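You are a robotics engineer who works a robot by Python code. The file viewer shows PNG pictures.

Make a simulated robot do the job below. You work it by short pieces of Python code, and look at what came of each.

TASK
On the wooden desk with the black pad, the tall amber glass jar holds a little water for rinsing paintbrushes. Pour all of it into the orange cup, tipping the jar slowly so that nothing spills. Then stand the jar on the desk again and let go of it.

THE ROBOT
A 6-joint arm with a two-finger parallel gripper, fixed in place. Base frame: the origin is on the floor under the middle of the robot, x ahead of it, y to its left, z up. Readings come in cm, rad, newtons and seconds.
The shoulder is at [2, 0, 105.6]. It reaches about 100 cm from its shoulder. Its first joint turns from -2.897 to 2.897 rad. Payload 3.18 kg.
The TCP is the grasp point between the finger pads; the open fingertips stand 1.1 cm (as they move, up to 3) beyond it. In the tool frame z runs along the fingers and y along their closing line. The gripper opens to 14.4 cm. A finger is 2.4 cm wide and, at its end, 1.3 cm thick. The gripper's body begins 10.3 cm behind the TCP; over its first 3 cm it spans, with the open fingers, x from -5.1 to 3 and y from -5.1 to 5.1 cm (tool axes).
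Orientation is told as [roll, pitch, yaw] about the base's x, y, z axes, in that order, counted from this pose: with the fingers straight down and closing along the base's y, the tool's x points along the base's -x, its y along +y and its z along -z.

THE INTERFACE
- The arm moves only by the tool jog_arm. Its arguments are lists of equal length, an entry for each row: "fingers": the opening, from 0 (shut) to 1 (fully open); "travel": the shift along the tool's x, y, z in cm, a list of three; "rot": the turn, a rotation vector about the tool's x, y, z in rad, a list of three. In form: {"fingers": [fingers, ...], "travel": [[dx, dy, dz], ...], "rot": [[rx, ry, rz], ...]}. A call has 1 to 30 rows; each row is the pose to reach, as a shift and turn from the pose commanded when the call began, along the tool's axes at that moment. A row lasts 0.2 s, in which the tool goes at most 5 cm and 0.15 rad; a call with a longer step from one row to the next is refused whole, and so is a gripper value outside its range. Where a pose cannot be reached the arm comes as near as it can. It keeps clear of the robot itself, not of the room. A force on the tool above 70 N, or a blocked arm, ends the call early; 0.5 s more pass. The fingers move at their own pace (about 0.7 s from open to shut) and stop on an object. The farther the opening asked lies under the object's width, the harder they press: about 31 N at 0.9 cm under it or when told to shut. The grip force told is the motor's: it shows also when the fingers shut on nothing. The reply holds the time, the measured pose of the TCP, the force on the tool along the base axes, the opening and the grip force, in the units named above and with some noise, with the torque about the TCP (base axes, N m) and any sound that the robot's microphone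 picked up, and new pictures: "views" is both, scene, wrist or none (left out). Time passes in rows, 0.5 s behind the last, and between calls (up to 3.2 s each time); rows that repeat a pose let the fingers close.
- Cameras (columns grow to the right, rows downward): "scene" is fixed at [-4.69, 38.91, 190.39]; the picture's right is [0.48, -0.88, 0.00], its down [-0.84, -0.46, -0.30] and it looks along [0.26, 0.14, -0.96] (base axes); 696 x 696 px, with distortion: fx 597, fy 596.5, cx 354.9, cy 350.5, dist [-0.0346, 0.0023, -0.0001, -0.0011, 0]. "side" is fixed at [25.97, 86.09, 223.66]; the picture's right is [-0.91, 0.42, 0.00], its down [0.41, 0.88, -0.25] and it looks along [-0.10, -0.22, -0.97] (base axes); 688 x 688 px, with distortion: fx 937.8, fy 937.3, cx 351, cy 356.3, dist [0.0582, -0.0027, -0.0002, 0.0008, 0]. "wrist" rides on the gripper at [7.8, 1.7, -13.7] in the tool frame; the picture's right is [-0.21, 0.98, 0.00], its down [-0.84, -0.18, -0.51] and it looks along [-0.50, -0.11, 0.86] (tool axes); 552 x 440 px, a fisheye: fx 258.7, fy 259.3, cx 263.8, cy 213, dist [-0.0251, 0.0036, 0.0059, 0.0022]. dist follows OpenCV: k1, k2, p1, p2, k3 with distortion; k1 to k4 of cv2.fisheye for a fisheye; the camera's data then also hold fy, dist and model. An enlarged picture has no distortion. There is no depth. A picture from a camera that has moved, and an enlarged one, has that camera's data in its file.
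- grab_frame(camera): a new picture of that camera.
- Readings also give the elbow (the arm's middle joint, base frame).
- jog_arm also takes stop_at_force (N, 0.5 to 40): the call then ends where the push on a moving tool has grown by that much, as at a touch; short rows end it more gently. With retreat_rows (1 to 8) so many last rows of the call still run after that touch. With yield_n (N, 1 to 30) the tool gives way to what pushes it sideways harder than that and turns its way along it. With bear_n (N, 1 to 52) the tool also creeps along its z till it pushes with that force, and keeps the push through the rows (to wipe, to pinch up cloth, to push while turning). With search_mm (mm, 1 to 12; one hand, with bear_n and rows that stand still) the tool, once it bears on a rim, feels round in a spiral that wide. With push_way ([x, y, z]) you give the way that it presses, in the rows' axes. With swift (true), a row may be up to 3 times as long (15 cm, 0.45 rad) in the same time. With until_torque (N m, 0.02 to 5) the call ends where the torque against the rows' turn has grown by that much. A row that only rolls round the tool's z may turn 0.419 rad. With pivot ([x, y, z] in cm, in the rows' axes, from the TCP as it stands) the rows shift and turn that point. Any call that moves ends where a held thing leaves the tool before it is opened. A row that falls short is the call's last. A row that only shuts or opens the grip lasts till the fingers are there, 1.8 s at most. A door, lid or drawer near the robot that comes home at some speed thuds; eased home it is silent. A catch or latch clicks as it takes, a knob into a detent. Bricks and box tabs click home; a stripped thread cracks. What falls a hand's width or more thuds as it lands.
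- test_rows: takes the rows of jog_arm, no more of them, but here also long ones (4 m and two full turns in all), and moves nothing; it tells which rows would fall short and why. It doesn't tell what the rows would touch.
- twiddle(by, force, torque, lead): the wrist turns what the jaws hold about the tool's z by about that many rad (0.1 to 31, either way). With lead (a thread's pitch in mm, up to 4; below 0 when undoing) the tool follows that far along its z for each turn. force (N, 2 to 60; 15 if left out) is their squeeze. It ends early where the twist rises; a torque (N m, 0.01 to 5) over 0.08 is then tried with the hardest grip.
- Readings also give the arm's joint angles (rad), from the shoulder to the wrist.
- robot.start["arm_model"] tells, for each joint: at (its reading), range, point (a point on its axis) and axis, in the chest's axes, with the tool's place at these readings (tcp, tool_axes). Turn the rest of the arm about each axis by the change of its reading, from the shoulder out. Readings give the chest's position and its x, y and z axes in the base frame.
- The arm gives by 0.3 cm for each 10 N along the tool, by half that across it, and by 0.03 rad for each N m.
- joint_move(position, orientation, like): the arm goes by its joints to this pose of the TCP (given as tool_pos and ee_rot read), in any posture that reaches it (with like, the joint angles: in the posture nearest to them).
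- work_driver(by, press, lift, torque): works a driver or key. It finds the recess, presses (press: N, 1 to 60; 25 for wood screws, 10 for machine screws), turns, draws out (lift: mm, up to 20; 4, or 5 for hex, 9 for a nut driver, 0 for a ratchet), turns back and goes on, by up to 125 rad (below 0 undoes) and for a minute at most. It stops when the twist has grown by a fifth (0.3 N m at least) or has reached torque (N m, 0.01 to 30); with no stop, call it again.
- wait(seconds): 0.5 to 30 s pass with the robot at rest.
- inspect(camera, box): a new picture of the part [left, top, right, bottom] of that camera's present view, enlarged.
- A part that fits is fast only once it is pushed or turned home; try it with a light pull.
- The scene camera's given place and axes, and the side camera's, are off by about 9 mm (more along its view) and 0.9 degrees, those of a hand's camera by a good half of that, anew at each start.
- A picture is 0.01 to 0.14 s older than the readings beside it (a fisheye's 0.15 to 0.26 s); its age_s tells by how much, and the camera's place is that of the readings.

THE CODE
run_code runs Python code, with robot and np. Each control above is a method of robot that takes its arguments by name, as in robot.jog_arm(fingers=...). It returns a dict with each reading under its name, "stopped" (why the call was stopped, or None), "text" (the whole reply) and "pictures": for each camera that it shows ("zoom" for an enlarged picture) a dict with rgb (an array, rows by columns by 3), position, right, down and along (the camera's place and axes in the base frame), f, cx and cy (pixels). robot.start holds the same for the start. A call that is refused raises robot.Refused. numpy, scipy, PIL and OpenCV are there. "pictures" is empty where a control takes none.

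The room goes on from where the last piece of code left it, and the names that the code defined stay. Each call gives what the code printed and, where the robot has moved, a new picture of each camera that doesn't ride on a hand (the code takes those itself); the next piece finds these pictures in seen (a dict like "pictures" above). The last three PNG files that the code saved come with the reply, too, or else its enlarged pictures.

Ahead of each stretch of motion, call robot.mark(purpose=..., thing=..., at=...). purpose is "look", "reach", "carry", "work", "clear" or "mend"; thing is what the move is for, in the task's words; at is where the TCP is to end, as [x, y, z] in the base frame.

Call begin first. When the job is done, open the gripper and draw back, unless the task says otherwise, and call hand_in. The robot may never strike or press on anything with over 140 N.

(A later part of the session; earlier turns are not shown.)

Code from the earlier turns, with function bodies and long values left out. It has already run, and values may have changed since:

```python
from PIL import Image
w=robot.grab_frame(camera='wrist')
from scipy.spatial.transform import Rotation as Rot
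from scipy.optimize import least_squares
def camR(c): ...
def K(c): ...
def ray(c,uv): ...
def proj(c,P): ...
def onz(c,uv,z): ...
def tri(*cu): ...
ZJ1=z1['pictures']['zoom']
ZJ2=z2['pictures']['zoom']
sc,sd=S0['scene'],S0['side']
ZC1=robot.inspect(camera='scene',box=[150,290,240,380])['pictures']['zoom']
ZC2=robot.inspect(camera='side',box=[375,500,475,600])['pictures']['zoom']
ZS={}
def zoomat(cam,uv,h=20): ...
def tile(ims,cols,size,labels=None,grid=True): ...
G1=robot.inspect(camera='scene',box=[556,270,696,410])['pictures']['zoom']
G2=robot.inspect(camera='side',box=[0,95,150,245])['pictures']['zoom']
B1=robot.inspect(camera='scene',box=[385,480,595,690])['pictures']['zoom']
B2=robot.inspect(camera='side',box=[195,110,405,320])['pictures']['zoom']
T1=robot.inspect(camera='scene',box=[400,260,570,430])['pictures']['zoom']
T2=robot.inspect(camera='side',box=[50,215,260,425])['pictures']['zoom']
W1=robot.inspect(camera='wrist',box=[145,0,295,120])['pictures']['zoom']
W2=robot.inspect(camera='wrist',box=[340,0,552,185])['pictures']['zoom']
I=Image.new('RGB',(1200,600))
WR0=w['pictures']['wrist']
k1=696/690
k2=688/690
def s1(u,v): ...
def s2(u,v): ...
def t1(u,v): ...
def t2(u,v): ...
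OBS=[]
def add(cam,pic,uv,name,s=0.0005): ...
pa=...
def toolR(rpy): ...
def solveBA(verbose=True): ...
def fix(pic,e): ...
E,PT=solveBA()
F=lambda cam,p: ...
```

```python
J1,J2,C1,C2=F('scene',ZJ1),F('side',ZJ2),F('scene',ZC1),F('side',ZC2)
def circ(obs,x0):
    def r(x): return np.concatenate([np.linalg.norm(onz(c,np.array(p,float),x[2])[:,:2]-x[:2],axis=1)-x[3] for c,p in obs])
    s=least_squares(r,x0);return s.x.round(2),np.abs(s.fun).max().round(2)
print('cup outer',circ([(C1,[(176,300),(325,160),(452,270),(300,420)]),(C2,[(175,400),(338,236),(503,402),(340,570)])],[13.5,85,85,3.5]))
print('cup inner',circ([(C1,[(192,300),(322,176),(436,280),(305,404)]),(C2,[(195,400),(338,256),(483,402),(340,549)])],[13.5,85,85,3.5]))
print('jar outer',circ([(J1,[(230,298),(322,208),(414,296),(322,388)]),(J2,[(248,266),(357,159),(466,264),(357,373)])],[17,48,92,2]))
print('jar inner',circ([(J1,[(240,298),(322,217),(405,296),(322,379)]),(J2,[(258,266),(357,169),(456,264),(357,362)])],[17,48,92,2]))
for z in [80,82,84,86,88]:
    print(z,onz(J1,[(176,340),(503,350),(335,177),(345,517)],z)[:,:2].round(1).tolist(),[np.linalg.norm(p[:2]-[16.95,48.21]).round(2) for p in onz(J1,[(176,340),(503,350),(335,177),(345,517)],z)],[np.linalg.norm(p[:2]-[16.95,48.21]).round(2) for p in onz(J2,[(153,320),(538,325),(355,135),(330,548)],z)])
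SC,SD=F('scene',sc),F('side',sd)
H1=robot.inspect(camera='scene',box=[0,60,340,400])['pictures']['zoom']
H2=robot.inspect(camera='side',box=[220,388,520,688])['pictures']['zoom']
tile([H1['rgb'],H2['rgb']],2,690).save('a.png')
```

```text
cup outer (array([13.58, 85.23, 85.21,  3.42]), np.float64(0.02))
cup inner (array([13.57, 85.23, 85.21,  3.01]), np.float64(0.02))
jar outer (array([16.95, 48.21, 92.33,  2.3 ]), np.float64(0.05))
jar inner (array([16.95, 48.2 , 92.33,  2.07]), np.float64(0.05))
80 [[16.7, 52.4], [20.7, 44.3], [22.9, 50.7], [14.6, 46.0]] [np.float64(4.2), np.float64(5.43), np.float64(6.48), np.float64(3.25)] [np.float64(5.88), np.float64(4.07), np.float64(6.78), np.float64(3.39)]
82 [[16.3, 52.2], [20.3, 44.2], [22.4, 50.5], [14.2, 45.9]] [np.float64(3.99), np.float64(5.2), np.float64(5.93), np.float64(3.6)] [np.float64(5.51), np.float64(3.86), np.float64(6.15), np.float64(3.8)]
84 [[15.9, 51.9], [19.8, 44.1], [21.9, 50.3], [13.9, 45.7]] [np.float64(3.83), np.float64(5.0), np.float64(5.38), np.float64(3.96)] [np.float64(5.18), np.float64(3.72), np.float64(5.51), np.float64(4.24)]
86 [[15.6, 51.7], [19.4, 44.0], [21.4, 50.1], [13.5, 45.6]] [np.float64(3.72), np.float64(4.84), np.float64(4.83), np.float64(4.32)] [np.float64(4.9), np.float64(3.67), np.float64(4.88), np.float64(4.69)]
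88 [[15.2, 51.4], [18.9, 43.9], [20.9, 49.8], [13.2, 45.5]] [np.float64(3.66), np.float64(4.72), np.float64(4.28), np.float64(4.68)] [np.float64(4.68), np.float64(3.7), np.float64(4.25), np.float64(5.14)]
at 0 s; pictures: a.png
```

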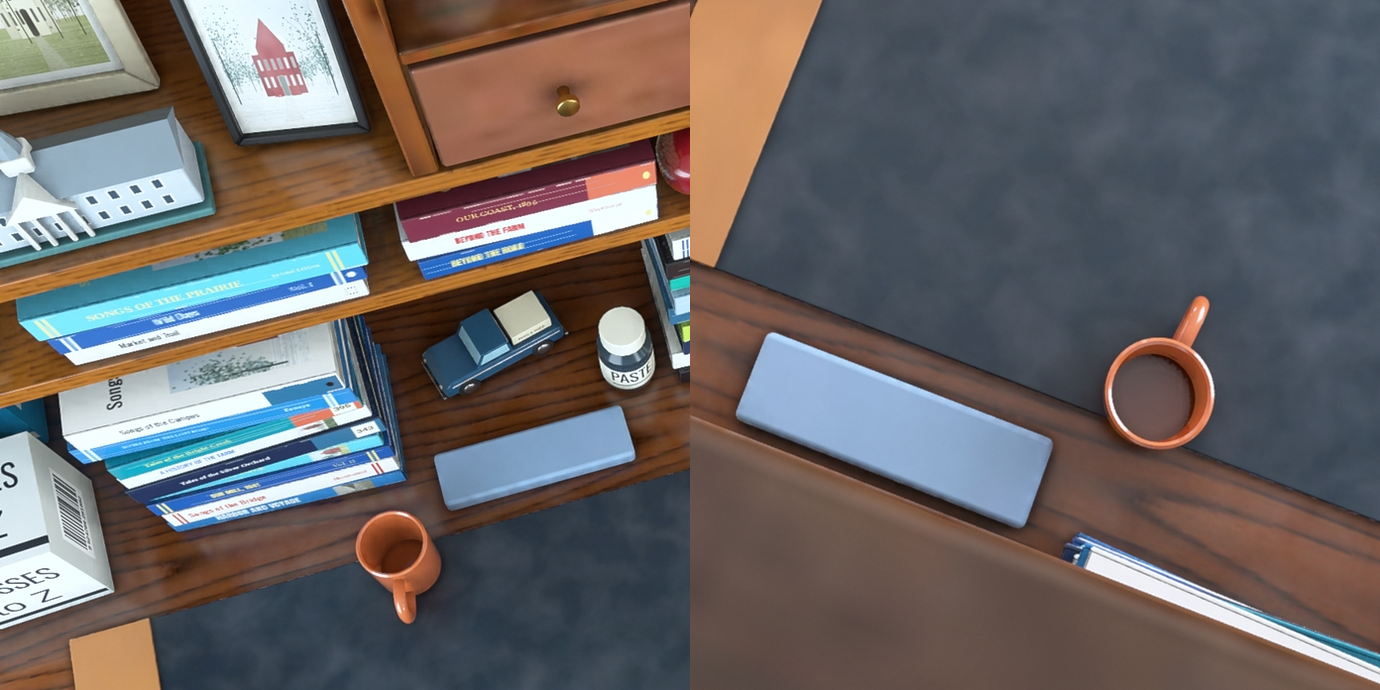

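```python
AM=robot.start['arm_model'];CH=np.array([0,0,105.6])
Q0=np.array(AM['at']);RNG=np.array(AM['range']);AP=np.array(AM['point']);AX=np.array(AM['axis'])
def fk(q,full=False):
    R=np.eye(3);t=np.zeros(3);pts=[]
    for i in range(7):
        pts.append(R@AP[i]+t+CH)
        if i==2: continue
        Ri=Rot.from_rotvec(AX[i]/np.linalg.norm(AX[i])*(q[i]-Q0[i])).as_matrix()
        t=t+R@(AP[i]-Ri@AP[i]);R=R@Ri
    p=R@np.array(AM['tcp'])+t+CH;Rt=R@np.array(AM['tool_axes']).T
    return (p,Rt,np.array(pts)) if full else (p,Rt)
IDX=[0,1,3,4,5,6]
def ik(p,R,q0,lim=False):
    def f(x):
        q=np.zeros(7);q[IDX]=x;pp,RR=fk(q)
        return np.r_[pp-p,20*Rot.from_matrix(RR@R.T).as_rotvec()]
    s=least_squares(f,np.array(q0)[IDX]);q=np.zeros(7);q[IDX]=s.x
    return q,np.linalg.norm(s.fun)
def sideR(az,ph):
    az,ph=np.radians([az,ph]);z=np.array([np.cos(az)*np.cos(ph),np.sin(az)*np.cos(ph),-np.sin(ph)])
    x=np.array([np.cos(az)*np.sin(ph),np.sin(az)*np.sin(ph),np.cos(ph)]);return np.c_[x,np.cross(z,x),z]
JAR=np.array([16.95,48.21]);CUP=np.array([13.58,85.23,85.21])
np.set_printoptions(suppress=True,precision=3,linewidth=150)
for az in [100,110,120,135,150]:
    for seed in [[-.7,.9,0,2,1.5,-1.5,0],[-.7,.9,0,2,-1.5,-1.5,0]]:
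        q,e=ik(np.r_[JAR,86.7],sideR(az,10),seed);print(az,q,round(e,3),fk(q,1)[2][5])
for az in [100,120,135]:
  for sg in [1,-1]:
    q=np.array([-1.2,1.2,0,1,-1.,-1.,-1.5])
    for th in [0,45,90,120,150]:
        h=np.array([np.cos(np.radians(az)),np.sin(np.radians(az)),0]);Rr=Rot.from_rotvec(h*sg*np.radians(th)).as_matrix()
        pd=sg*np.cross(h,[0,0,1]);lip=np.array([0,0,5.6])+2.2*pd
        p=CUP+[0,0,2.5+max(0,90-th)/7]-Rr@lip
        q,e=ik(p,Rr@sideR(az,10),q);print(az,sg,th,q,round(e,3),fk(q,1)[2][5])
# obstacles
WR=F('wrist',WR0)
print('orange box corners',tri((SC,(546,366)),(WR,(296,110))),tri((SC,(603,322)),(WR,(269,219))),tri((SC,(546,366)),(SD,(60,343))))
print('board',tri((SC,(603,317)),(WR,(260,212))))
print('wood stand',tri((SC,(460,218)),(SD,(53,440))))
for n,uv,z in [('hutch foot',(445,216),77.5),('books r',(198,296),77.5),('books l',(86,322),77.5),('bluebox',(220,309),79),('bluebox',(312,285),79)]:
    P=onz(SC,uv,z);print(n,P,'u',(P[1]-P[0])*.7071,'v',(P[0]+P[1])*.7071)
```

```text
100 [-0.855  0.966  0.     2.432  2.27   1.56  -0.198] 0.0 [21.494 22.411 91.316]
100 [-0.855  0.966  0.     2.432 -0.872 -1.56  -3.34 ] 0.0 [21.499 22.411 91.311]
110 [-0.779  0.956  0.     2.321  2.019  1.454 -0.124] 0.0 [25.905 23.592 91.316]
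110 [-0.779  0.956  0.     2.321 -1.123 -1.454 -3.266] 0.0 [25.911 23.593 91.311]
120 [-0.738  0.961  0.     2.191  1.787  1.398 -0.01 ] 0.0 [30.043 25.52  91.316]
120 [-0.738  0.961  0.     2.191 -1.354 -1.399 -3.152] 0.0 [30.049 25.523 91.312]
135 [-0.726  0.996  0.     1.97   1.481  1.409  0.177] 0.0 [35.47  29.682 91.315]
135 [-0.725  0.996  0.     1.97  -1.661 -1.409 -2.964] 0.0 [35.475 29.687 91.312]
150 [-0.751  1.059  0.     1.727  1.234  1.508  0.34 ] 0.0 [39.634 35.106 91.315]
150 [-0.751  1.059  0.     1.727 -1.908 -1.508 -2.802] 0.0 [39.638 35.113 91.313]
100 1 0 [-1.339  1.032  0.     1.395 -0.6   -0.762 -2.757] 0.0 [15.964 59.049 99.58 ]
100 1 45 [-1.339  1.12   0.     1.365 -0.694 -0.902 -1.944] 0.0 [15.912 59.041 94.998]
100 1 90 [-1.32   1.234  0.     1.284 -0.7   -1.068 -1.185] 0.0 [17.161 59.261 89.912]
100 1 120 [-1.302  1.24   0.     1.259 -0.664 -1.132 -0.674] 0.0 [18.376 59.475 90.11 ]
100 1 150 [-1.285  1.26   0.     1.225 -0.595 -1.164 -0.177] 0.0 [19.525 59.678 89.665]
100 -1 0 [-1.274  1.072  0.     1.3   -0.721 -0.745 -2.656] 0.0 [20.297 59.813 99.58 ]
100 -1 45 [-1.273  1.159  0.     1.267 -0.498 -0.788 -3.613] 0.0 [20.35  59.822 94.994]
100 -1 90 [-1.291  1.251  0.     1.239 -0.346 -0.949 -4.505] 0.0 [19.104 59.602 89.906]
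100 -1 120 [-1.309  1.236  0.     1.27  -0.328 -1.05  -5.036] 0.0 [17.892 59.389 90.105]
100 -1 150 [-1.327  1.236  0.     1.289 -0.361 -1.14  -5.545] 0.0 [16.744 59.187 89.662]
120 1 0 [-1.216  1.143  0.     1.131 -1.224 -0.938 -2.326] 0.0 [24.774 61.444 99.582]
120 1 45 [-1.216  1.227  0.     1.098 -1.252 -1.078 -1.577] 0.0 [24.729 61.418 94.999]
120 1 90 [-1.204  1.36   0.     0.963 -1.209 -1.209 -0.819] 0.0 [25.827 62.052 89.913]
120 1 120 [-1.193  1.386  0.     0.893 -1.151 -1.247 -0.284] 0.0 [26.895 62.669 90.111]
120 1 150 [-1.182  1.429  0.     0.806 -1.077 -1.237  0.247] 0.0 [27.906 63.252 89.666]
120 -1 0 [-1.175  1.249  0.     0.889 -1.352 -0.931 -2.152] 0.0 [28.585 63.644 99.582]
120 -1 45 [-1.175  1.337  0.     0.839 -1.177 -0.875 -3.063] 0.0 [28.632 63.67  94.996]
120 -1 90 [-1.186  1.41   0.     0.841 -0.962 -0.956 -4.021] 0.0 [27.536 63.037 89.908]
120 -1 120 [-1.197  1.373  0.     0.923 -0.887 -1.059 -4.608] 0.0 [26.47  62.422 90.107]
120 -1 150 [-1.208  1.356  0.     0.982 -0.878 -1.168 -5.158] 0.0 [25.461 61.839 89.663]
135 1 0 [-1.158  1.341  0.     0.681 -1.571 -1.161 -1.99 ] 0.0 [30.549 65.151 99.583]
135 1 45 [-1.158  1.433  0.     0.621 -1.566 -1.294 -1.246] 0.0 [30.511 65.114 95.   ]
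135 1 90 [-1.153  1.688  0.     0.21  -1.507 -1.375 -0.333] 0.334 [31.128 65.549 90.034]
135 1 120 [-1.149  1.681  0.     0.21  -1.415 -1.36   0.173] 0.996 [31.432 65.517 90.477]
135 1 150 [-1.146  1.683  0.     0.21  -1.329 -1.297  0.671] 1.718 [31.569 65.425 90.344]
135 -1 0 [-1.143  1.555  0.     0.21  -1.676 -1.139 -1.714] 1.316 [32.331 66.576 99.672]
135 -1 45 [-1.148  1.614  0.     0.21  -1.564 -1.006 -2.592] 1.731 [31.833 66.269 95.312]
135 -1 90 [-1.153  1.681  0.     0.21  -1.374 -1.002 -3.516] 1.558 [31.141 65.651 90.492]
135 -1 120 [-1.153  1.682  0.     0.21  -1.298 -1.085 -4.068] 0.77 [31.139 65.637 90.43 ]
135 -1 150 [-1.155  1.692  0.     0.21  -1.26  -1.194 -4.608] 0.137 [30.977 65.543 89.726]
orange box corners (array([40.45, 19.84, 76.44]), [2.13, 2.13]) (array([71.79,  8.6 , 47.5 ]), [0.08, 0.08]) (array([58.52, 15.2 , 36.83]), [0.33, 0.33])
board (array([102.44,  -1.89,  -8.82]), [1.24, 1.24])
wood stand (array([54.41, 49.21, 92.98]), [0.02, 0.02])
hutch foot [62.631 53.978 77.5  ] u -6.118634249659811 v 82.45456679560169
books r [21.483 91.054 77.5  ] u 49.19398573233619 v 79.57483267048738
books l [  5.662 108.423  77.5  ] u 72.66267109697478 v 80.66942433183041
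bluebox [20.841 84.824 79.   ] u 45.242533374552615 v 74.71565065964238
bluebox [34.294 70.919 79.   ] u 25.897171157427643 v 74.39608470786963
at 0 s; pictures: none, as the robot has not moved
```

```python
def rpy(R): return Rot.from_matrix(R@np.diag([-1.,1,-1])).as_euler('xyz')
HP=np.array([[0,0,0],[0,8.5,1.1],[0,-8.5,1.1],[0,9.9,-5],[0,-9.9,-5],[10.5,2,-14.5],[-5.1,5.1,-10.3],[-5.1,-5.1,-10.3]])
AZ,PH=139,10
Rg=sideR(AZ,PH);Pg=np.r_[JAR,86.7]
Ppre=Pg-12*Rg[:,2]+[0,0,1.0]
qp,e=ik(Ppre,Rg,[-.7,.9,0,2,-1.5,-1.5,-2.9]);print(qp,e,Ppre,rpy(Rg))
print(ik(Pg,Rg,qp))
for s in np.linspace(0,1,16):
    p,R,pts=fk(Q0+(qp-Q0)*s,1);H=p+HP@R.T
    dj=np.hypot(np.maximum(np.linalg.norm(H[:,:2]-JAR,axis=1)-4.4,0),np.maximum(H[:,2]-92.3,0)).min()
    dw=np.hypot(np.maximum(np.linalg.norm(H[:,:2]-[53,50],axis=1)-4.4,0),np.maximum(H[:,2]-93,0)).min()
    print(round(s,2),p,'wrist',pts[5],'minz',H[:,2].min().round(1),'jar',dj.round(1),'stand',dw.round(1),'vmax',((H[:,0]+H[:,1])*.7071).max().round(1))
Image.fromarray(robot.inspect(camera='scene',box=[420,100,696,376])['pictures']['zoom']['rgb']).save('a.png')
Image.fromarray(robot.inspect(camera='wrist',box=[190,100,440,350])['pictures']['zoom']['rgb']).save('b.png')
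```

```text
[-0.49   0.966  0.     1.833 -1.972 -1.525 -2.822] 3.381446055053654e-11 [25.869 40.457 89.784] [-0.     1.396 -0.716]
(array([-0.729,  1.01 ,  0.   ,  1.908, -1.732, -1.429, -2.917]), np.float64(5.130423430630099e-12))
0.0 [41.56 13.82 95.66] wrist [ 41.53  13.79 122.26] minz 94.6 jar 31.4 stand 25.5 vmax 46.4
0.07 [46.29  13.692 94.402] wrist [ 42.333  14.537 120.693] minz 92.7 jar 31.9 stand 25.0 vmax 48.4
0.13 [50.711 14.545 93.604] wrist [ 43.067  15.28  119.071] minz 90.9 jar 32.8 stand 24.9 vmax 50.0
0.2 [54.567 16.41  93.109] wrist [ 43.73   16.018 117.399] minz 89.2 jar 34.2 stand 24.3 vmax 52.8
0.27 [57.609 19.217 92.767] wrist [ 44.321  16.746 115.678] minz 87.8 jar 35.9 stand 22.8 vmax 58.6
0.33 [59.616 22.799 92.448] wrist [ 44.837  17.461 113.911] minz 86.6 jar 35.4 stand 21.5 vmax 64.4
0.4 [60.42  26.91  92.058] wrist [ 45.277  18.162 112.1  ] minz 85.6 jar 34.7 stand 18.7 vmax 68.7
0.47 [59.925 31.242 91.549] wrist [ 45.639  18.844 110.25 ] minz 84.9 jar 34.2 stand 12.7 vmax 71.2
0.53 [58.122 35.458 90.921] wrist [ 45.922  19.505 108.363] minz 84.4 jar 31.2 stand 6.0 vmax 71.5
0.6 [55.096 39.217 90.219] wrist [ 46.125  20.141 106.441] minz 84.1 jar 27.3 stand 2.0 vmax 69.8
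0.67 [51.025 42.216 89.525] wrist [ 46.248  20.749 104.49 ] minz 84.0 jar 23.8 stand 3.1 vmax 67.1
0.73 [46.17  44.208 88.945] wrist [ 46.29   21.327 102.511] minz 84.2 jar 17.8 stand 2.9 vmax 67.8
0.8 [40.857 45.033 88.592] wrist [ 46.25   21.871 100.509] minz 84.8 jar 11.6 stand 1.6 vmax 66.8
0.87 [35.454 44.633 88.568] wrist [46.129 22.379 98.486] minz 85.8 jar 7.2 stand 4.8 vmax 64.3
0.93 [30.339 43.056 88.953] wrist [45.925 22.846 96.448] minz 86.3 jar 6.5 stand 8.4 vmax 60.9
1.0 [25.869 40.457 89.784] wrist [45.641 23.271 94.396] minz 86.5 jar 7.4 stand 13.3 vmax 57.1
at 0 s; pictures: a.png, b.png
```

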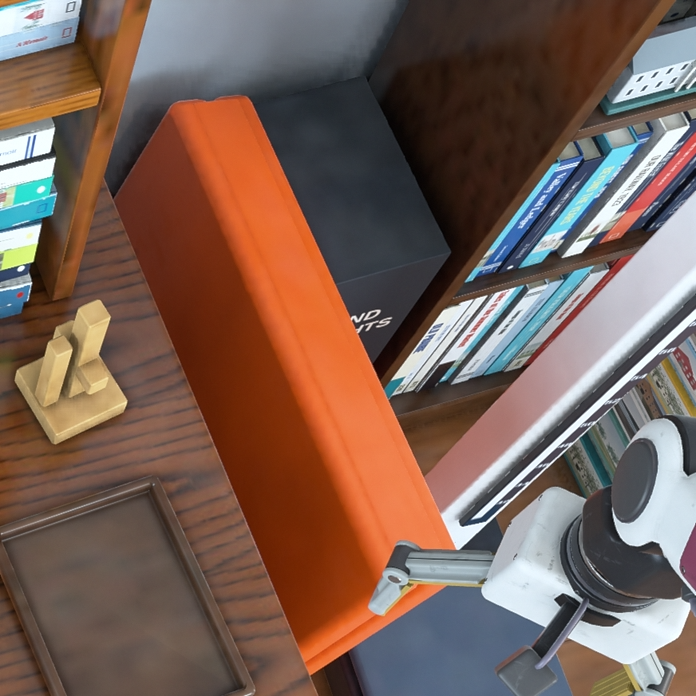

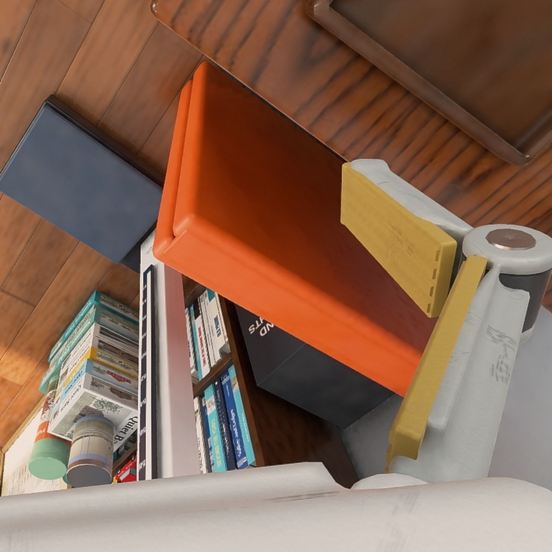

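```python
def sweep(qa,qb,show=False):
    out=[];pa=fk(qa)[0];pb=fk(qb)[0]
    for s in np.linspace(0,1,41):
        p,R,pts=fk(qa+(qb-qa)*s,1);H=p+HP@R.T
        dj=np.hypot(np.maximum(np.linalg.norm(H[:,:2]-JAR,axis=1)-4.4,0),np.maximum(H[:,2]-92.3,0)).min()
        dw=np.hypot(np.maximum(np.linalg.norm(H[:,:2]-[53,50],axis=1)-4.4,0),np.maximum(H[:,2]-93,0)).min()
        t=np.clip((p-pa)@(pb-pa)/np.sum((pb-pa)**2),0,1)
        out.append([H[:,2].min(),dj,dw,-np.linalg.norm(p-pa-t*(pb-pa)),p[2],-H[:,0].max()])
    return np.min(out,axis=0)
for P,az,ph in [((29,37.7,99),139,25),((30,36.8,97),139,30),((32,35,98),139,30),((32,35,96),139,35),((32,35,100),139,20),((30,36.8,96),139,40),((33,33,97),139,25)]:
    q,e=ik(np.array(P),sideR(az,ph),qp);print(P,az,ph,q,sweep(Q0,q))
```

```text
(29, 37.7, 99) 139 25 [-0.451  0.647  0.     1.843 -2.146 -1.451 -2.546] [ 92.209  11.983   4.141 -25.735  95.375 -67.848]
(30, 36.8, 97) 139 30 [-0.446  0.648  0.     1.84  -2.2   -1.383 -2.537] [ 92.07   12.067   3.713 -25.386  95.374 -67.82 ]
(32, 35, 98) 139 30 [-0.397  0.649  0.     1.795 -2.24  -1.433 -2.521] [ 92.587  14.641   5.075 -26.099  95.448 -68.806]
(32, 35, 96) 139 35 [-0.419  0.64   0.     1.815 -2.275 -1.344 -2.512] [ 92.337  13.888   4.426 -25.444  95.428 -68.268]
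(32, 35, 100) 139 20 [-0.364  0.705  0.     1.768 -2.165 -1.578 -2.563] [ 92.406  15.606   5.204 -26.861  95.379 -69.569]
(30, 36.8, 96) 139 40 [-0.495  0.58   0.     1.864 -2.284 -1.246 -2.454] [ 92.542  11.484   4.312 -24.725  95.479 -67.015]
(33, 33, 97) 139 25 [-0.336  0.717  0.     1.776 -2.233 -1.506 -2.589] [ 91.92   16.086   5.097 -26.322  95.322 -69.521]
at 0 s; pictures: none, as the robot has not moved
```

```python
def bez(P,s):
    P=[np.array(p,float) for p in P]
    while len(P)>1: P=[a+(b-a)*s for a,b in zip(P,P[1:])]
    return P[0]
def rows_from(p0,R0,poses):
    return [list(map(float,R0.T@(p-p0))) for p,R in poses],[list(map(float,Rot.from_matrix(R0.T@R).as_rotvec())) for p,R in poses]
def steps(p0,R0,poses):
    P=[(p0,R0)]+list(poses)
    return np.array([[np.linalg.norm(b[0]-a[0]),Rot.from_matrix(a[1].T@b[1]).magnitude()] for a,b in zip(P,P[1:])])
P0=np.array([41.55,13.88,95.62]);R0=toolR([0,0,0])
Pv=Pg-15*Rg[:,2]+[0,0,2.0];Rv=sideR(137,16)
qv,e=ik(Pv,Rv,qp);print(Pv,qv)
ctrl=[P0,(44,20,99),(40,30,98),Pv]
def path(N=200):
    q=Q0.copy();out=[]
    for s in np.linspace(0,1,N+1):
        qw=Q0+(qv-Q0)*s;p=bez(ctrl,s)
        def f(x):
            qq=qw.copy();qq[[0,1,3]]=x;return fk(qq)[0]-p
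        x=least_squares(f,q[[0,1,3]]).x;q=qw.copy();q[[0,1,3]]=x
        out.append((p,fk(q)[1],q))
    return out
pp=path()
st=steps(P0,R0,[(p,R) for p,R,q in pp]);print(st.sum(0))
for p,R,q in pp[::12]:
    H=p+HP@R.T
    print(p,q,fk(q,1)[2][5],H[:,2].min().round(1),H[:,0].min().round(1))
```

```text
[28.099 38.519 91.305] [-0.44   0.872  0.     1.86  -2.027 -1.46  -2.76 ]
[31.261  5.276]
[41.55 13.88 95.62] [-0.337  0.282  0.     2.037  0.001  0.821  0.335] [ 41.54   13.857 122.22 ] 94.5 31.0
[41.921 15.022 96.181] [-0.408  0.224  0.     2.114 -0.121  0.684  0.15 ] [ 38.143  15.597 122.505] 94.5 29.4
[42.151 16.242 96.645] [-0.461  0.176  0.     2.191 -0.243  0.547 -0.036] [ 35.066  16.431 122.284] 94.1 29.3
[42.238 17.531 97.012] [-0.497  0.138  0.     2.266 -0.364  0.411 -0.222] [ 32.468  16.531 121.733] 93.5 30.3
[42.179 18.883 97.279] [-0.515  0.11   0.     2.334 -0.486  0.274 -0.408] [ 30.439  16.095 120.984] 92.8 31.2
[41.974 20.291 97.444] [-0.516  0.093  0.     2.392 -0.607  0.137 -0.593] [ 29.003  15.316 120.128] 92.2 31.0
[41.621 21.748 97.506] [-0.502  0.088  0.     2.438 -0.729 -0.    -0.779] [ 28.146  14.353 119.216] 91.7 30.4
[41.116 23.247 97.463] [-0.476  0.095  0.     2.471 -0.851 -0.137 -0.965] [ 27.835  13.329 118.267] 91.3 29.7
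[40.459 24.782 97.314] [-0.442  0.115  0.     2.49  -0.972 -0.274 -1.151] [ 28.036  12.329 117.268] 91.1 29.8
[39.648 26.344 97.057] [-0.404  0.15   0.     2.495 -1.094 -0.411 -1.336] [ 28.727  11.422 116.177] 90.9 30.5
[38.681 27.928 96.69 ] [-0.365  0.199  0.     2.484 -1.216 -0.548 -1.522] [ 29.898  10.672 114.928] 90.7 29.5
[37.555 29.527 96.21 ] [-0.331  0.265  0.     2.456 -1.337 -0.684 -1.708] [ 31.547  10.162 113.429] 90.5 28.5
[36.269 31.132 95.618] [-0.306  0.347  0.     2.408 -1.459 -0.821 -1.894] [ 33.665  10.015 111.582] 90.3 28.1
[34.822 32.738 94.911] [-0.295  0.445  0.     2.339 -1.581 -0.958 -2.079] [ 36.213  10.414 109.308] 90.1 26.9
[33.21  34.338 94.086] [-0.303  0.555  0.     2.245 -1.702 -1.095 -2.265] [ 39.1    11.616 106.6  ] 90.0 25.2
[31.433 35.924 93.144] [-0.334  0.674  0.     2.124 -1.824 -1.232 -2.451] [ 42.156  13.933 103.583] 90.2 23.3
[29.489 37.49  92.081] [-0.389  0.794  0.     1.974 -1.945 -1.369 -2.637] [ 45.102  17.678 100.524] 89.9 22.0
at 0 s; pictures: none, as the robot has not moved
```

```python
pp=path(1000)
cum=np.r_[0,np.cumsum(steps(P0,R0,[(p,R) for p,R,q in pp[1:]])[:,1])]
inc=np.array([.07,.12]+[.146]*26+[.12,.07]);tg=np.cumsum(inc)
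ii=[int(np.argmin(abs(cum-t))) for t in tg];print(ii)
poses1=[pp[i][:2] for i in ii]
print(steps(P0,R0,poses1).max(0),pp[ii[-1]][0],pp[ii[-1]][2])
tr,ro=rows_from(P0,R0,poses1)
r=robot.test_rows(fingers=[1]*30,travel=tr,rot=ro);print(r['text']);print({k:v for k,v in r.items() if k!='text'})
print(np.array(ro))
def wristcam(p,R):
    c=dict(WR0);Rt=toolR([0,0,0])
    c['position']=p+R@Rt.T@(WR0['position']-P0)
    c['right'],c['down'],c['along']=(R@Rt.T@camR(WR0).T).T
    return c
c=wristcam(*poses1[-1]);print(proj(c,[[*JAR,92.3],[*JAR,78.4]]))
```

```text
[11, 30, 54, 77, 101, 126, 150, 175, 201, 227, 253, 280, 307, 335, 363, 392, 421, 451, 481, 512, 543, 574, 606, 637, 669, 700, 731, 762, 786, 801]
[1.171 0.15 ] [34.276 33.299 94.636] [-0.296  0.482  0.     2.309 -1.623 -1.006 -2.144]
would fall short: row 23, 24, 25, 26, 27, 28, 29, 30 (row 23: joint 4 at its end (1 is at the shoulder); short by 0.6 cm and 3.56 rad; another posture of the arm reaches the last pose)
{'stopped': None, 'would fall short': 'row 23, 24, 25, 26, 27, 28, 29, 30 (row 23: joint 4 at its end (1 is at the shoulder); short by 0.6 cm and 3.56 rad; another posture of the arm reaches the last pose)', 'pictures': {}}
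[[ 0.007 -0.027 -0.065]
 [ 0.022 -0.072 -0.175]
 [ 0.041 -0.125 -0.312]
 [ 0.061 -0.173 -0.444]
 [ 0.083 -0.22  -0.58 ]
 [ 0.106 -0.268 -0.72 ]
 [ 0.129 -0.311 -0.853]
 [ 0.154 -0.354 -0.99 ]
 [ 0.18  -0.397 -1.131]
 [ 0.207 -0.438 -1.269]
 [ 0.235 -0.479 -1.404]
 [ 0.264 -0.52  -1.543]
 [ 0.293 -0.56  -1.678]
 [ 0.324 -0.602 -1.816]
 [ 0.355 -0.644 -1.951]
 [ 0.388 -0.689 -2.087]
 [ 0.421 -0.735 -2.22 ]
 [ 0.455 -0.785 -2.354]
 [ 0.489 -0.839 -2.485]
 [ 0.525 -0.9   -2.615]
 [ 0.561 -0.967 -2.741]
 [ 0.597 -1.042 -2.861]
 [-0.594  1.056  2.782]
 [-0.576  1.05   2.636]
 [-0.559  1.049  2.483]
 [-0.543  1.054  2.332]
 [-0.528  1.063  2.179]
 [-0.515  1.077  2.022]
 [-0.507  1.09   1.898]
 [-0.502  1.099  1.819]]
[[148.945 192.723]
 [221.537 217.586]]
at 0 s; pictures: scene, side
```

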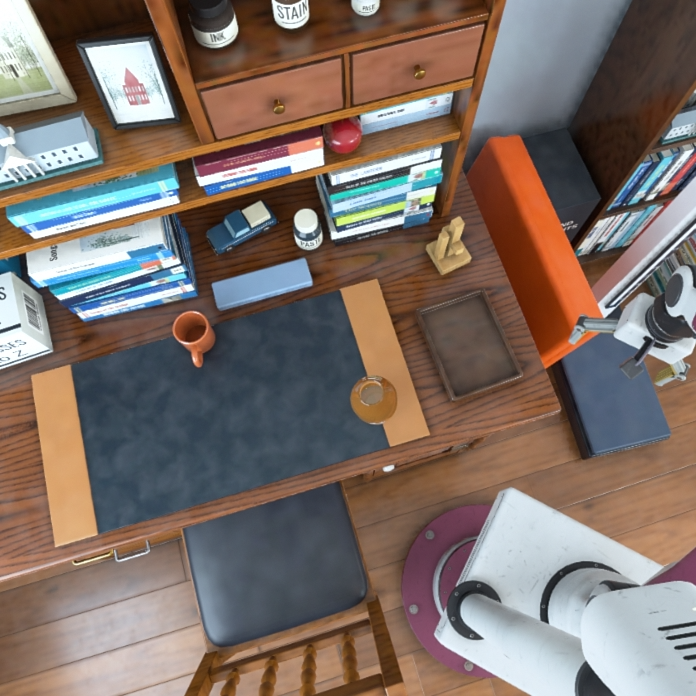

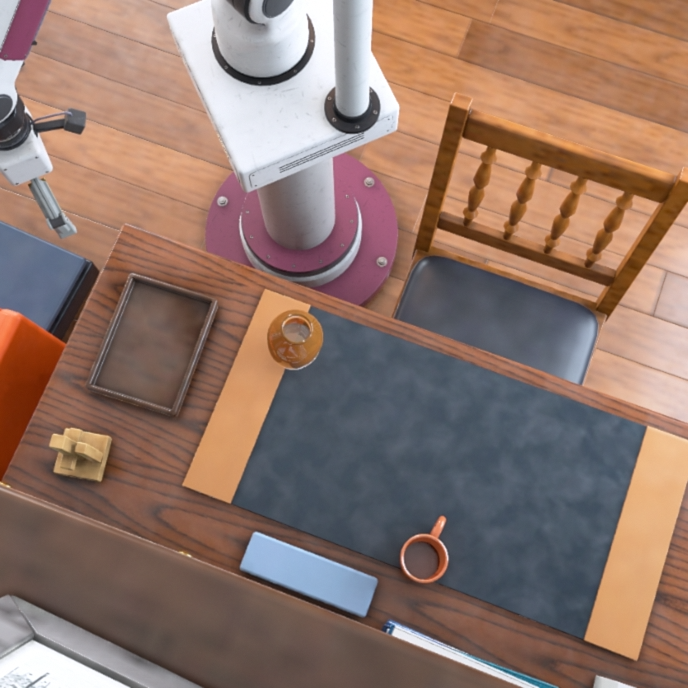

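```python
def rows_from(p0,R0,poses):
    ro=[];prev=np.zeros(3)
    for p,R in poses:
        v=Rot.from_matrix(R0.T@R).as_rotvec();n=np.linalg.norm(v)
        if n>1e-6:
            v2=v/n*(n-2*np.pi)
            if np.linalg.norm(v2-prev)<np.linalg.norm(v-prev): v=v2
        prev=v;ro.append(list(map(float,v)))
    return [list(map(float,R0.T@(p-p0))) for p,R in poses],ro
inc=np.array([.07,.12]+[.142]*26+[.12,.07]);tg=np.cumsum(inc)
ii=[int(np.argmin(abs(cum-t))) for t in tg]
poses1=[pp[i][:2] for i in ii]
tr,ro=rows_from(P0,R0,poses1)
print(steps(P0,R0,poses1).max(0),np.linalg.norm(np.diff(ro,axis=0),axis=1).max(),pp[ii[-1]][0],pp[ii[-1]][2])
r=robot.test_rows(fingers=[1]*30,travel=tr,rot=ro);print(r['text'])
# whole way to the grasp
allp=poses1[1::2]+[pp[i][:2] for i in (850,900,950,1000)]+[(Ppre,Rg),(Pg,Rg)]
t_,r_=rows_from(P0,R0,allp);print(robot.test_rows(fingers=[1]*len(t_),travel=t_,rot=r_)['text'])
```

```text
[1.109 0.145] 0.1725698322802674 [34.847 32.712 94.923] [-0.295  0.443  0.     2.34  -1.579 -0.956 -2.076]
every row is in reach
every row is in reach
at 0 s; pictures: scene, side
```

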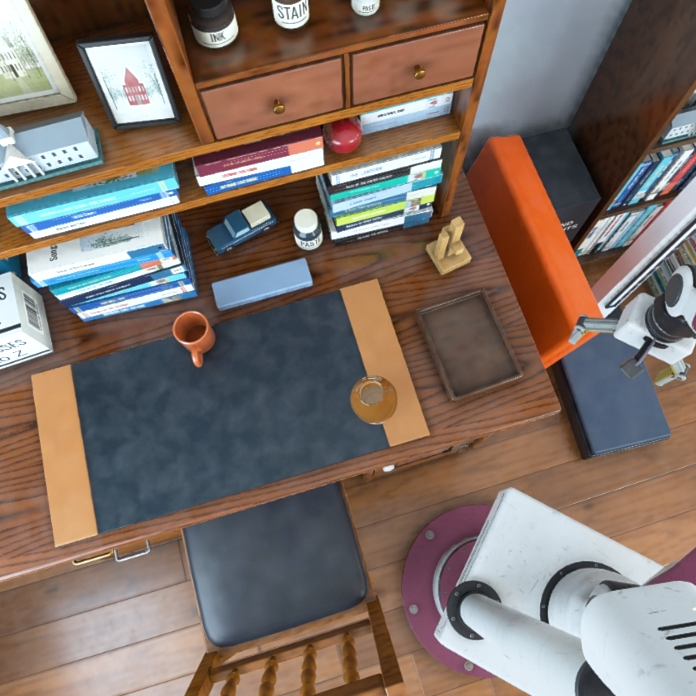

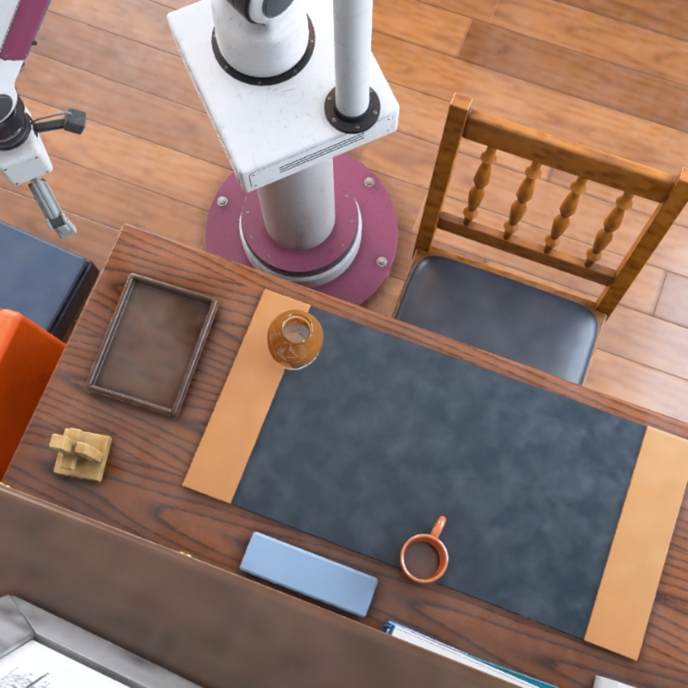

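```python
CMD=[P0.copy(),R0.copy()]
def go(poses,fing,**kw):
    tr,ro=rows_from(CMD[0],CMD[1],poses)
    f=list(fing) if np.ndim(fing) else [fing]*len(poses)
    r=robot.jog_arm(fingers=f,travel=tr,rot=ro,**kw)
    print(r['text'])
    if r['stopped']: print('STOPPED',r['stopped']);CMD[0]=np.array(r['tool_pos']);CMD[1]=toolR(r['ee_rot'])
    else: CMD[0],CMD[1]=poses[-1][0].copy(),poses[-1][1].copy()
    print('err',np.array(r['tool_pos'])-poses[-1][0],Rot.from_matrix(toolR(r['ee_rot'])@poses[-1][1].T).as_rotvec())
    return r
robot.mark(purpose='reach',thing='amber glass jar',at=[float(v) for v in Pg])
try:
    r=go(poses1,1)
    WA=robot.grab_frame(camera='wrist')['pictures']['wrist']
    Image.fromarray(WA['rgb']).resize((1104,880),Image.LANCZOS).save('a.png')
except robot.Refused as e: print('refused',e)
```

```text
time_s: 6.5
tool_pos: [34.9, 32.62, 94.85]
ee_rot: [-0.743, 0.742, -2.448]
force: [-0.1, 0.7, -0.8]
ft_torque: [0.03, -0.01, -0.03]
width: 14.34
gripper_force: 0.1
joint angles: [-0.293, 0.442, 0.0, 2.34, -1.581, -0.956, -2.075]
elbow: [21.5, 5.69, 139.69]
joints allow a turn about the tool's z of: [5.061, -0.873]
chest position: [-0.02, 0.03, 105.73]
chest axes: [[1.0, 0.0, 0.0], [0.0, 1.0, 0.0], [0.0, 0.0, 1.0]]
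err [ 0.053 -0.092 -0.073] [-0.001  0.001 -0.001]
at 6 s; pictures: scene, side, a.png
```

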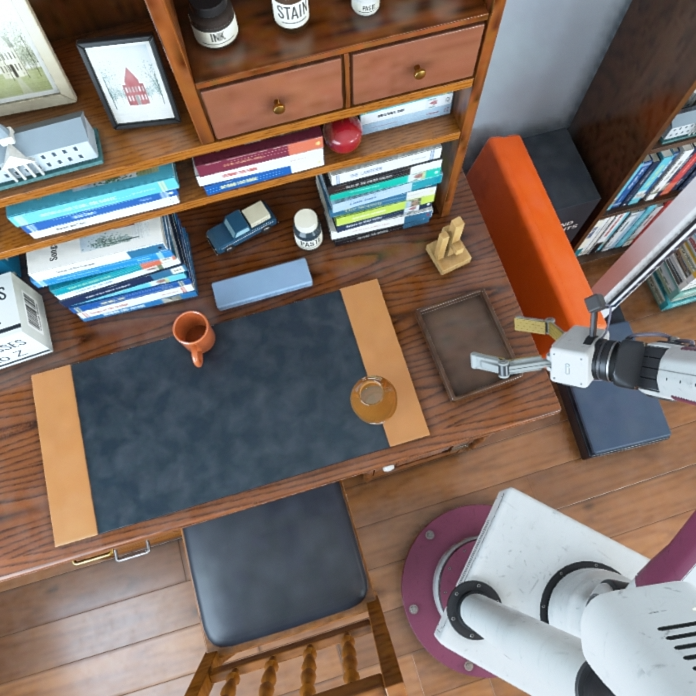

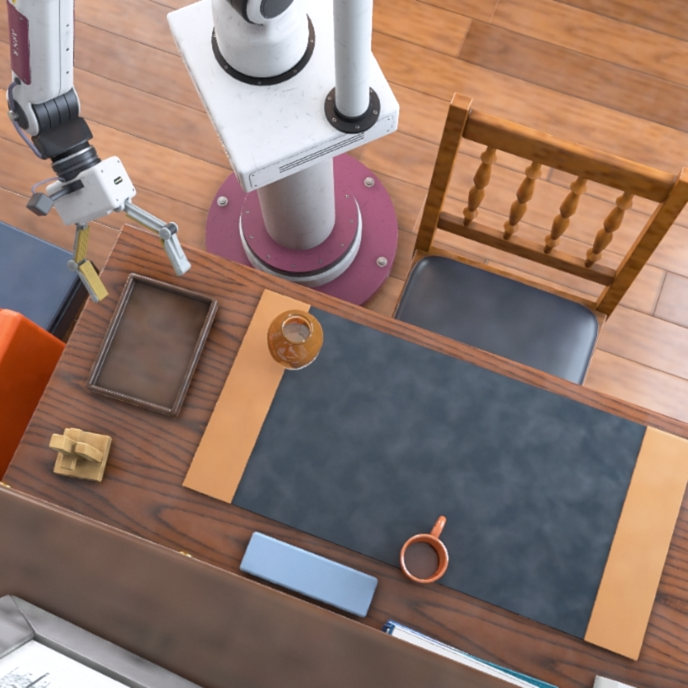

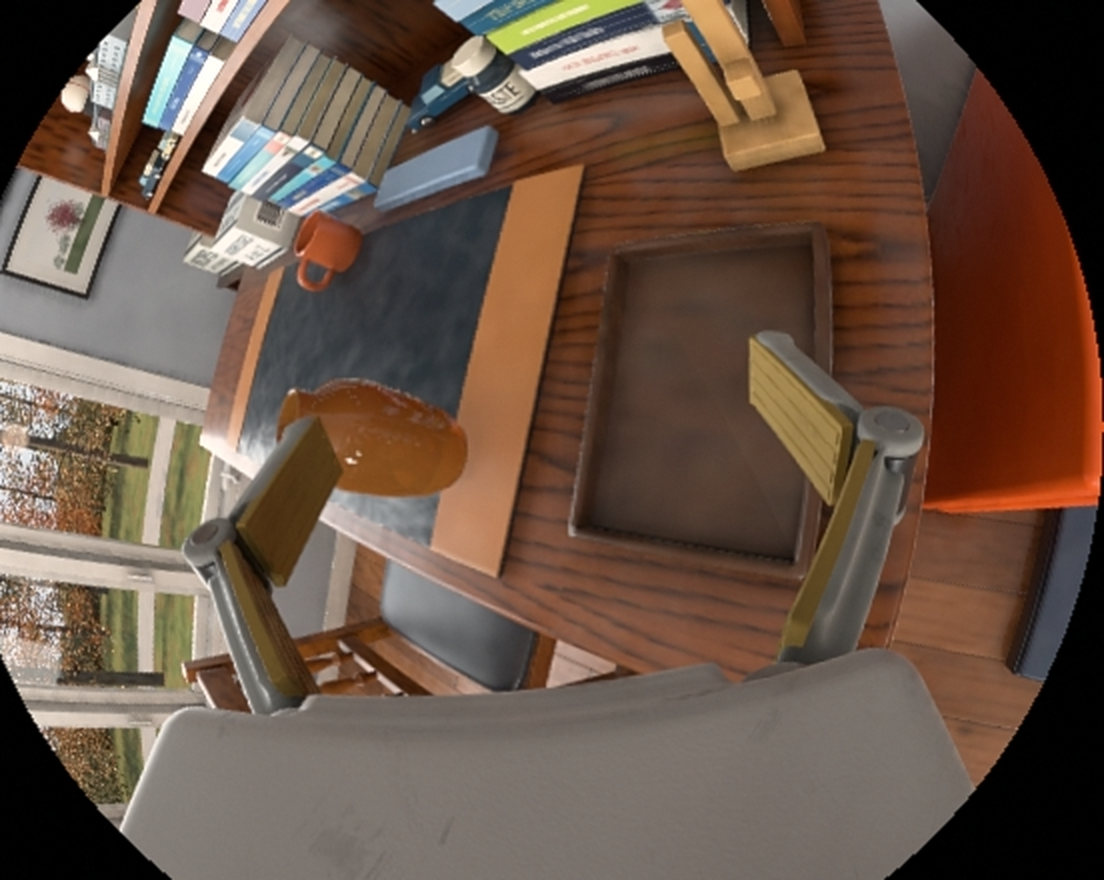

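```python
WJ=robot.inspect(camera='wrist',box=[125,160,265,300])['pictures']['zoom']
WC=robot.inspect(camera='wrist',box=[130,90,200,160])['pictures']['zoom']
WP=robot.inspect(camera='wrist',box=[235,55,315,135])['pictures']['zoom']
Image.fromarray(WJ['rgb']).resize((1104,1104),Image.LANCZOS).save('a.png')
tile([WC['rgb'],WP['rgb']],2,552).save('b.png')
G3=robot.inspect(camera='scene',box=[460,280,600,420])['pictures']['zoom']
G4=robot.inspect(camera='side',box=[55,170,205,320])['pictures']['zoom']
tile([G3['rgb'],G4['rgb']],2,690).save('c.png')
print(WJ['position'],WC['position'],WP['position'])
```

```text
[ 41.37  24.36 106.8 ] [ 41.37  24.36 106.8 ] [ 41.37  24.36 106.8 ]
at 6 s; pictures: a.png, b.png, c.png
```

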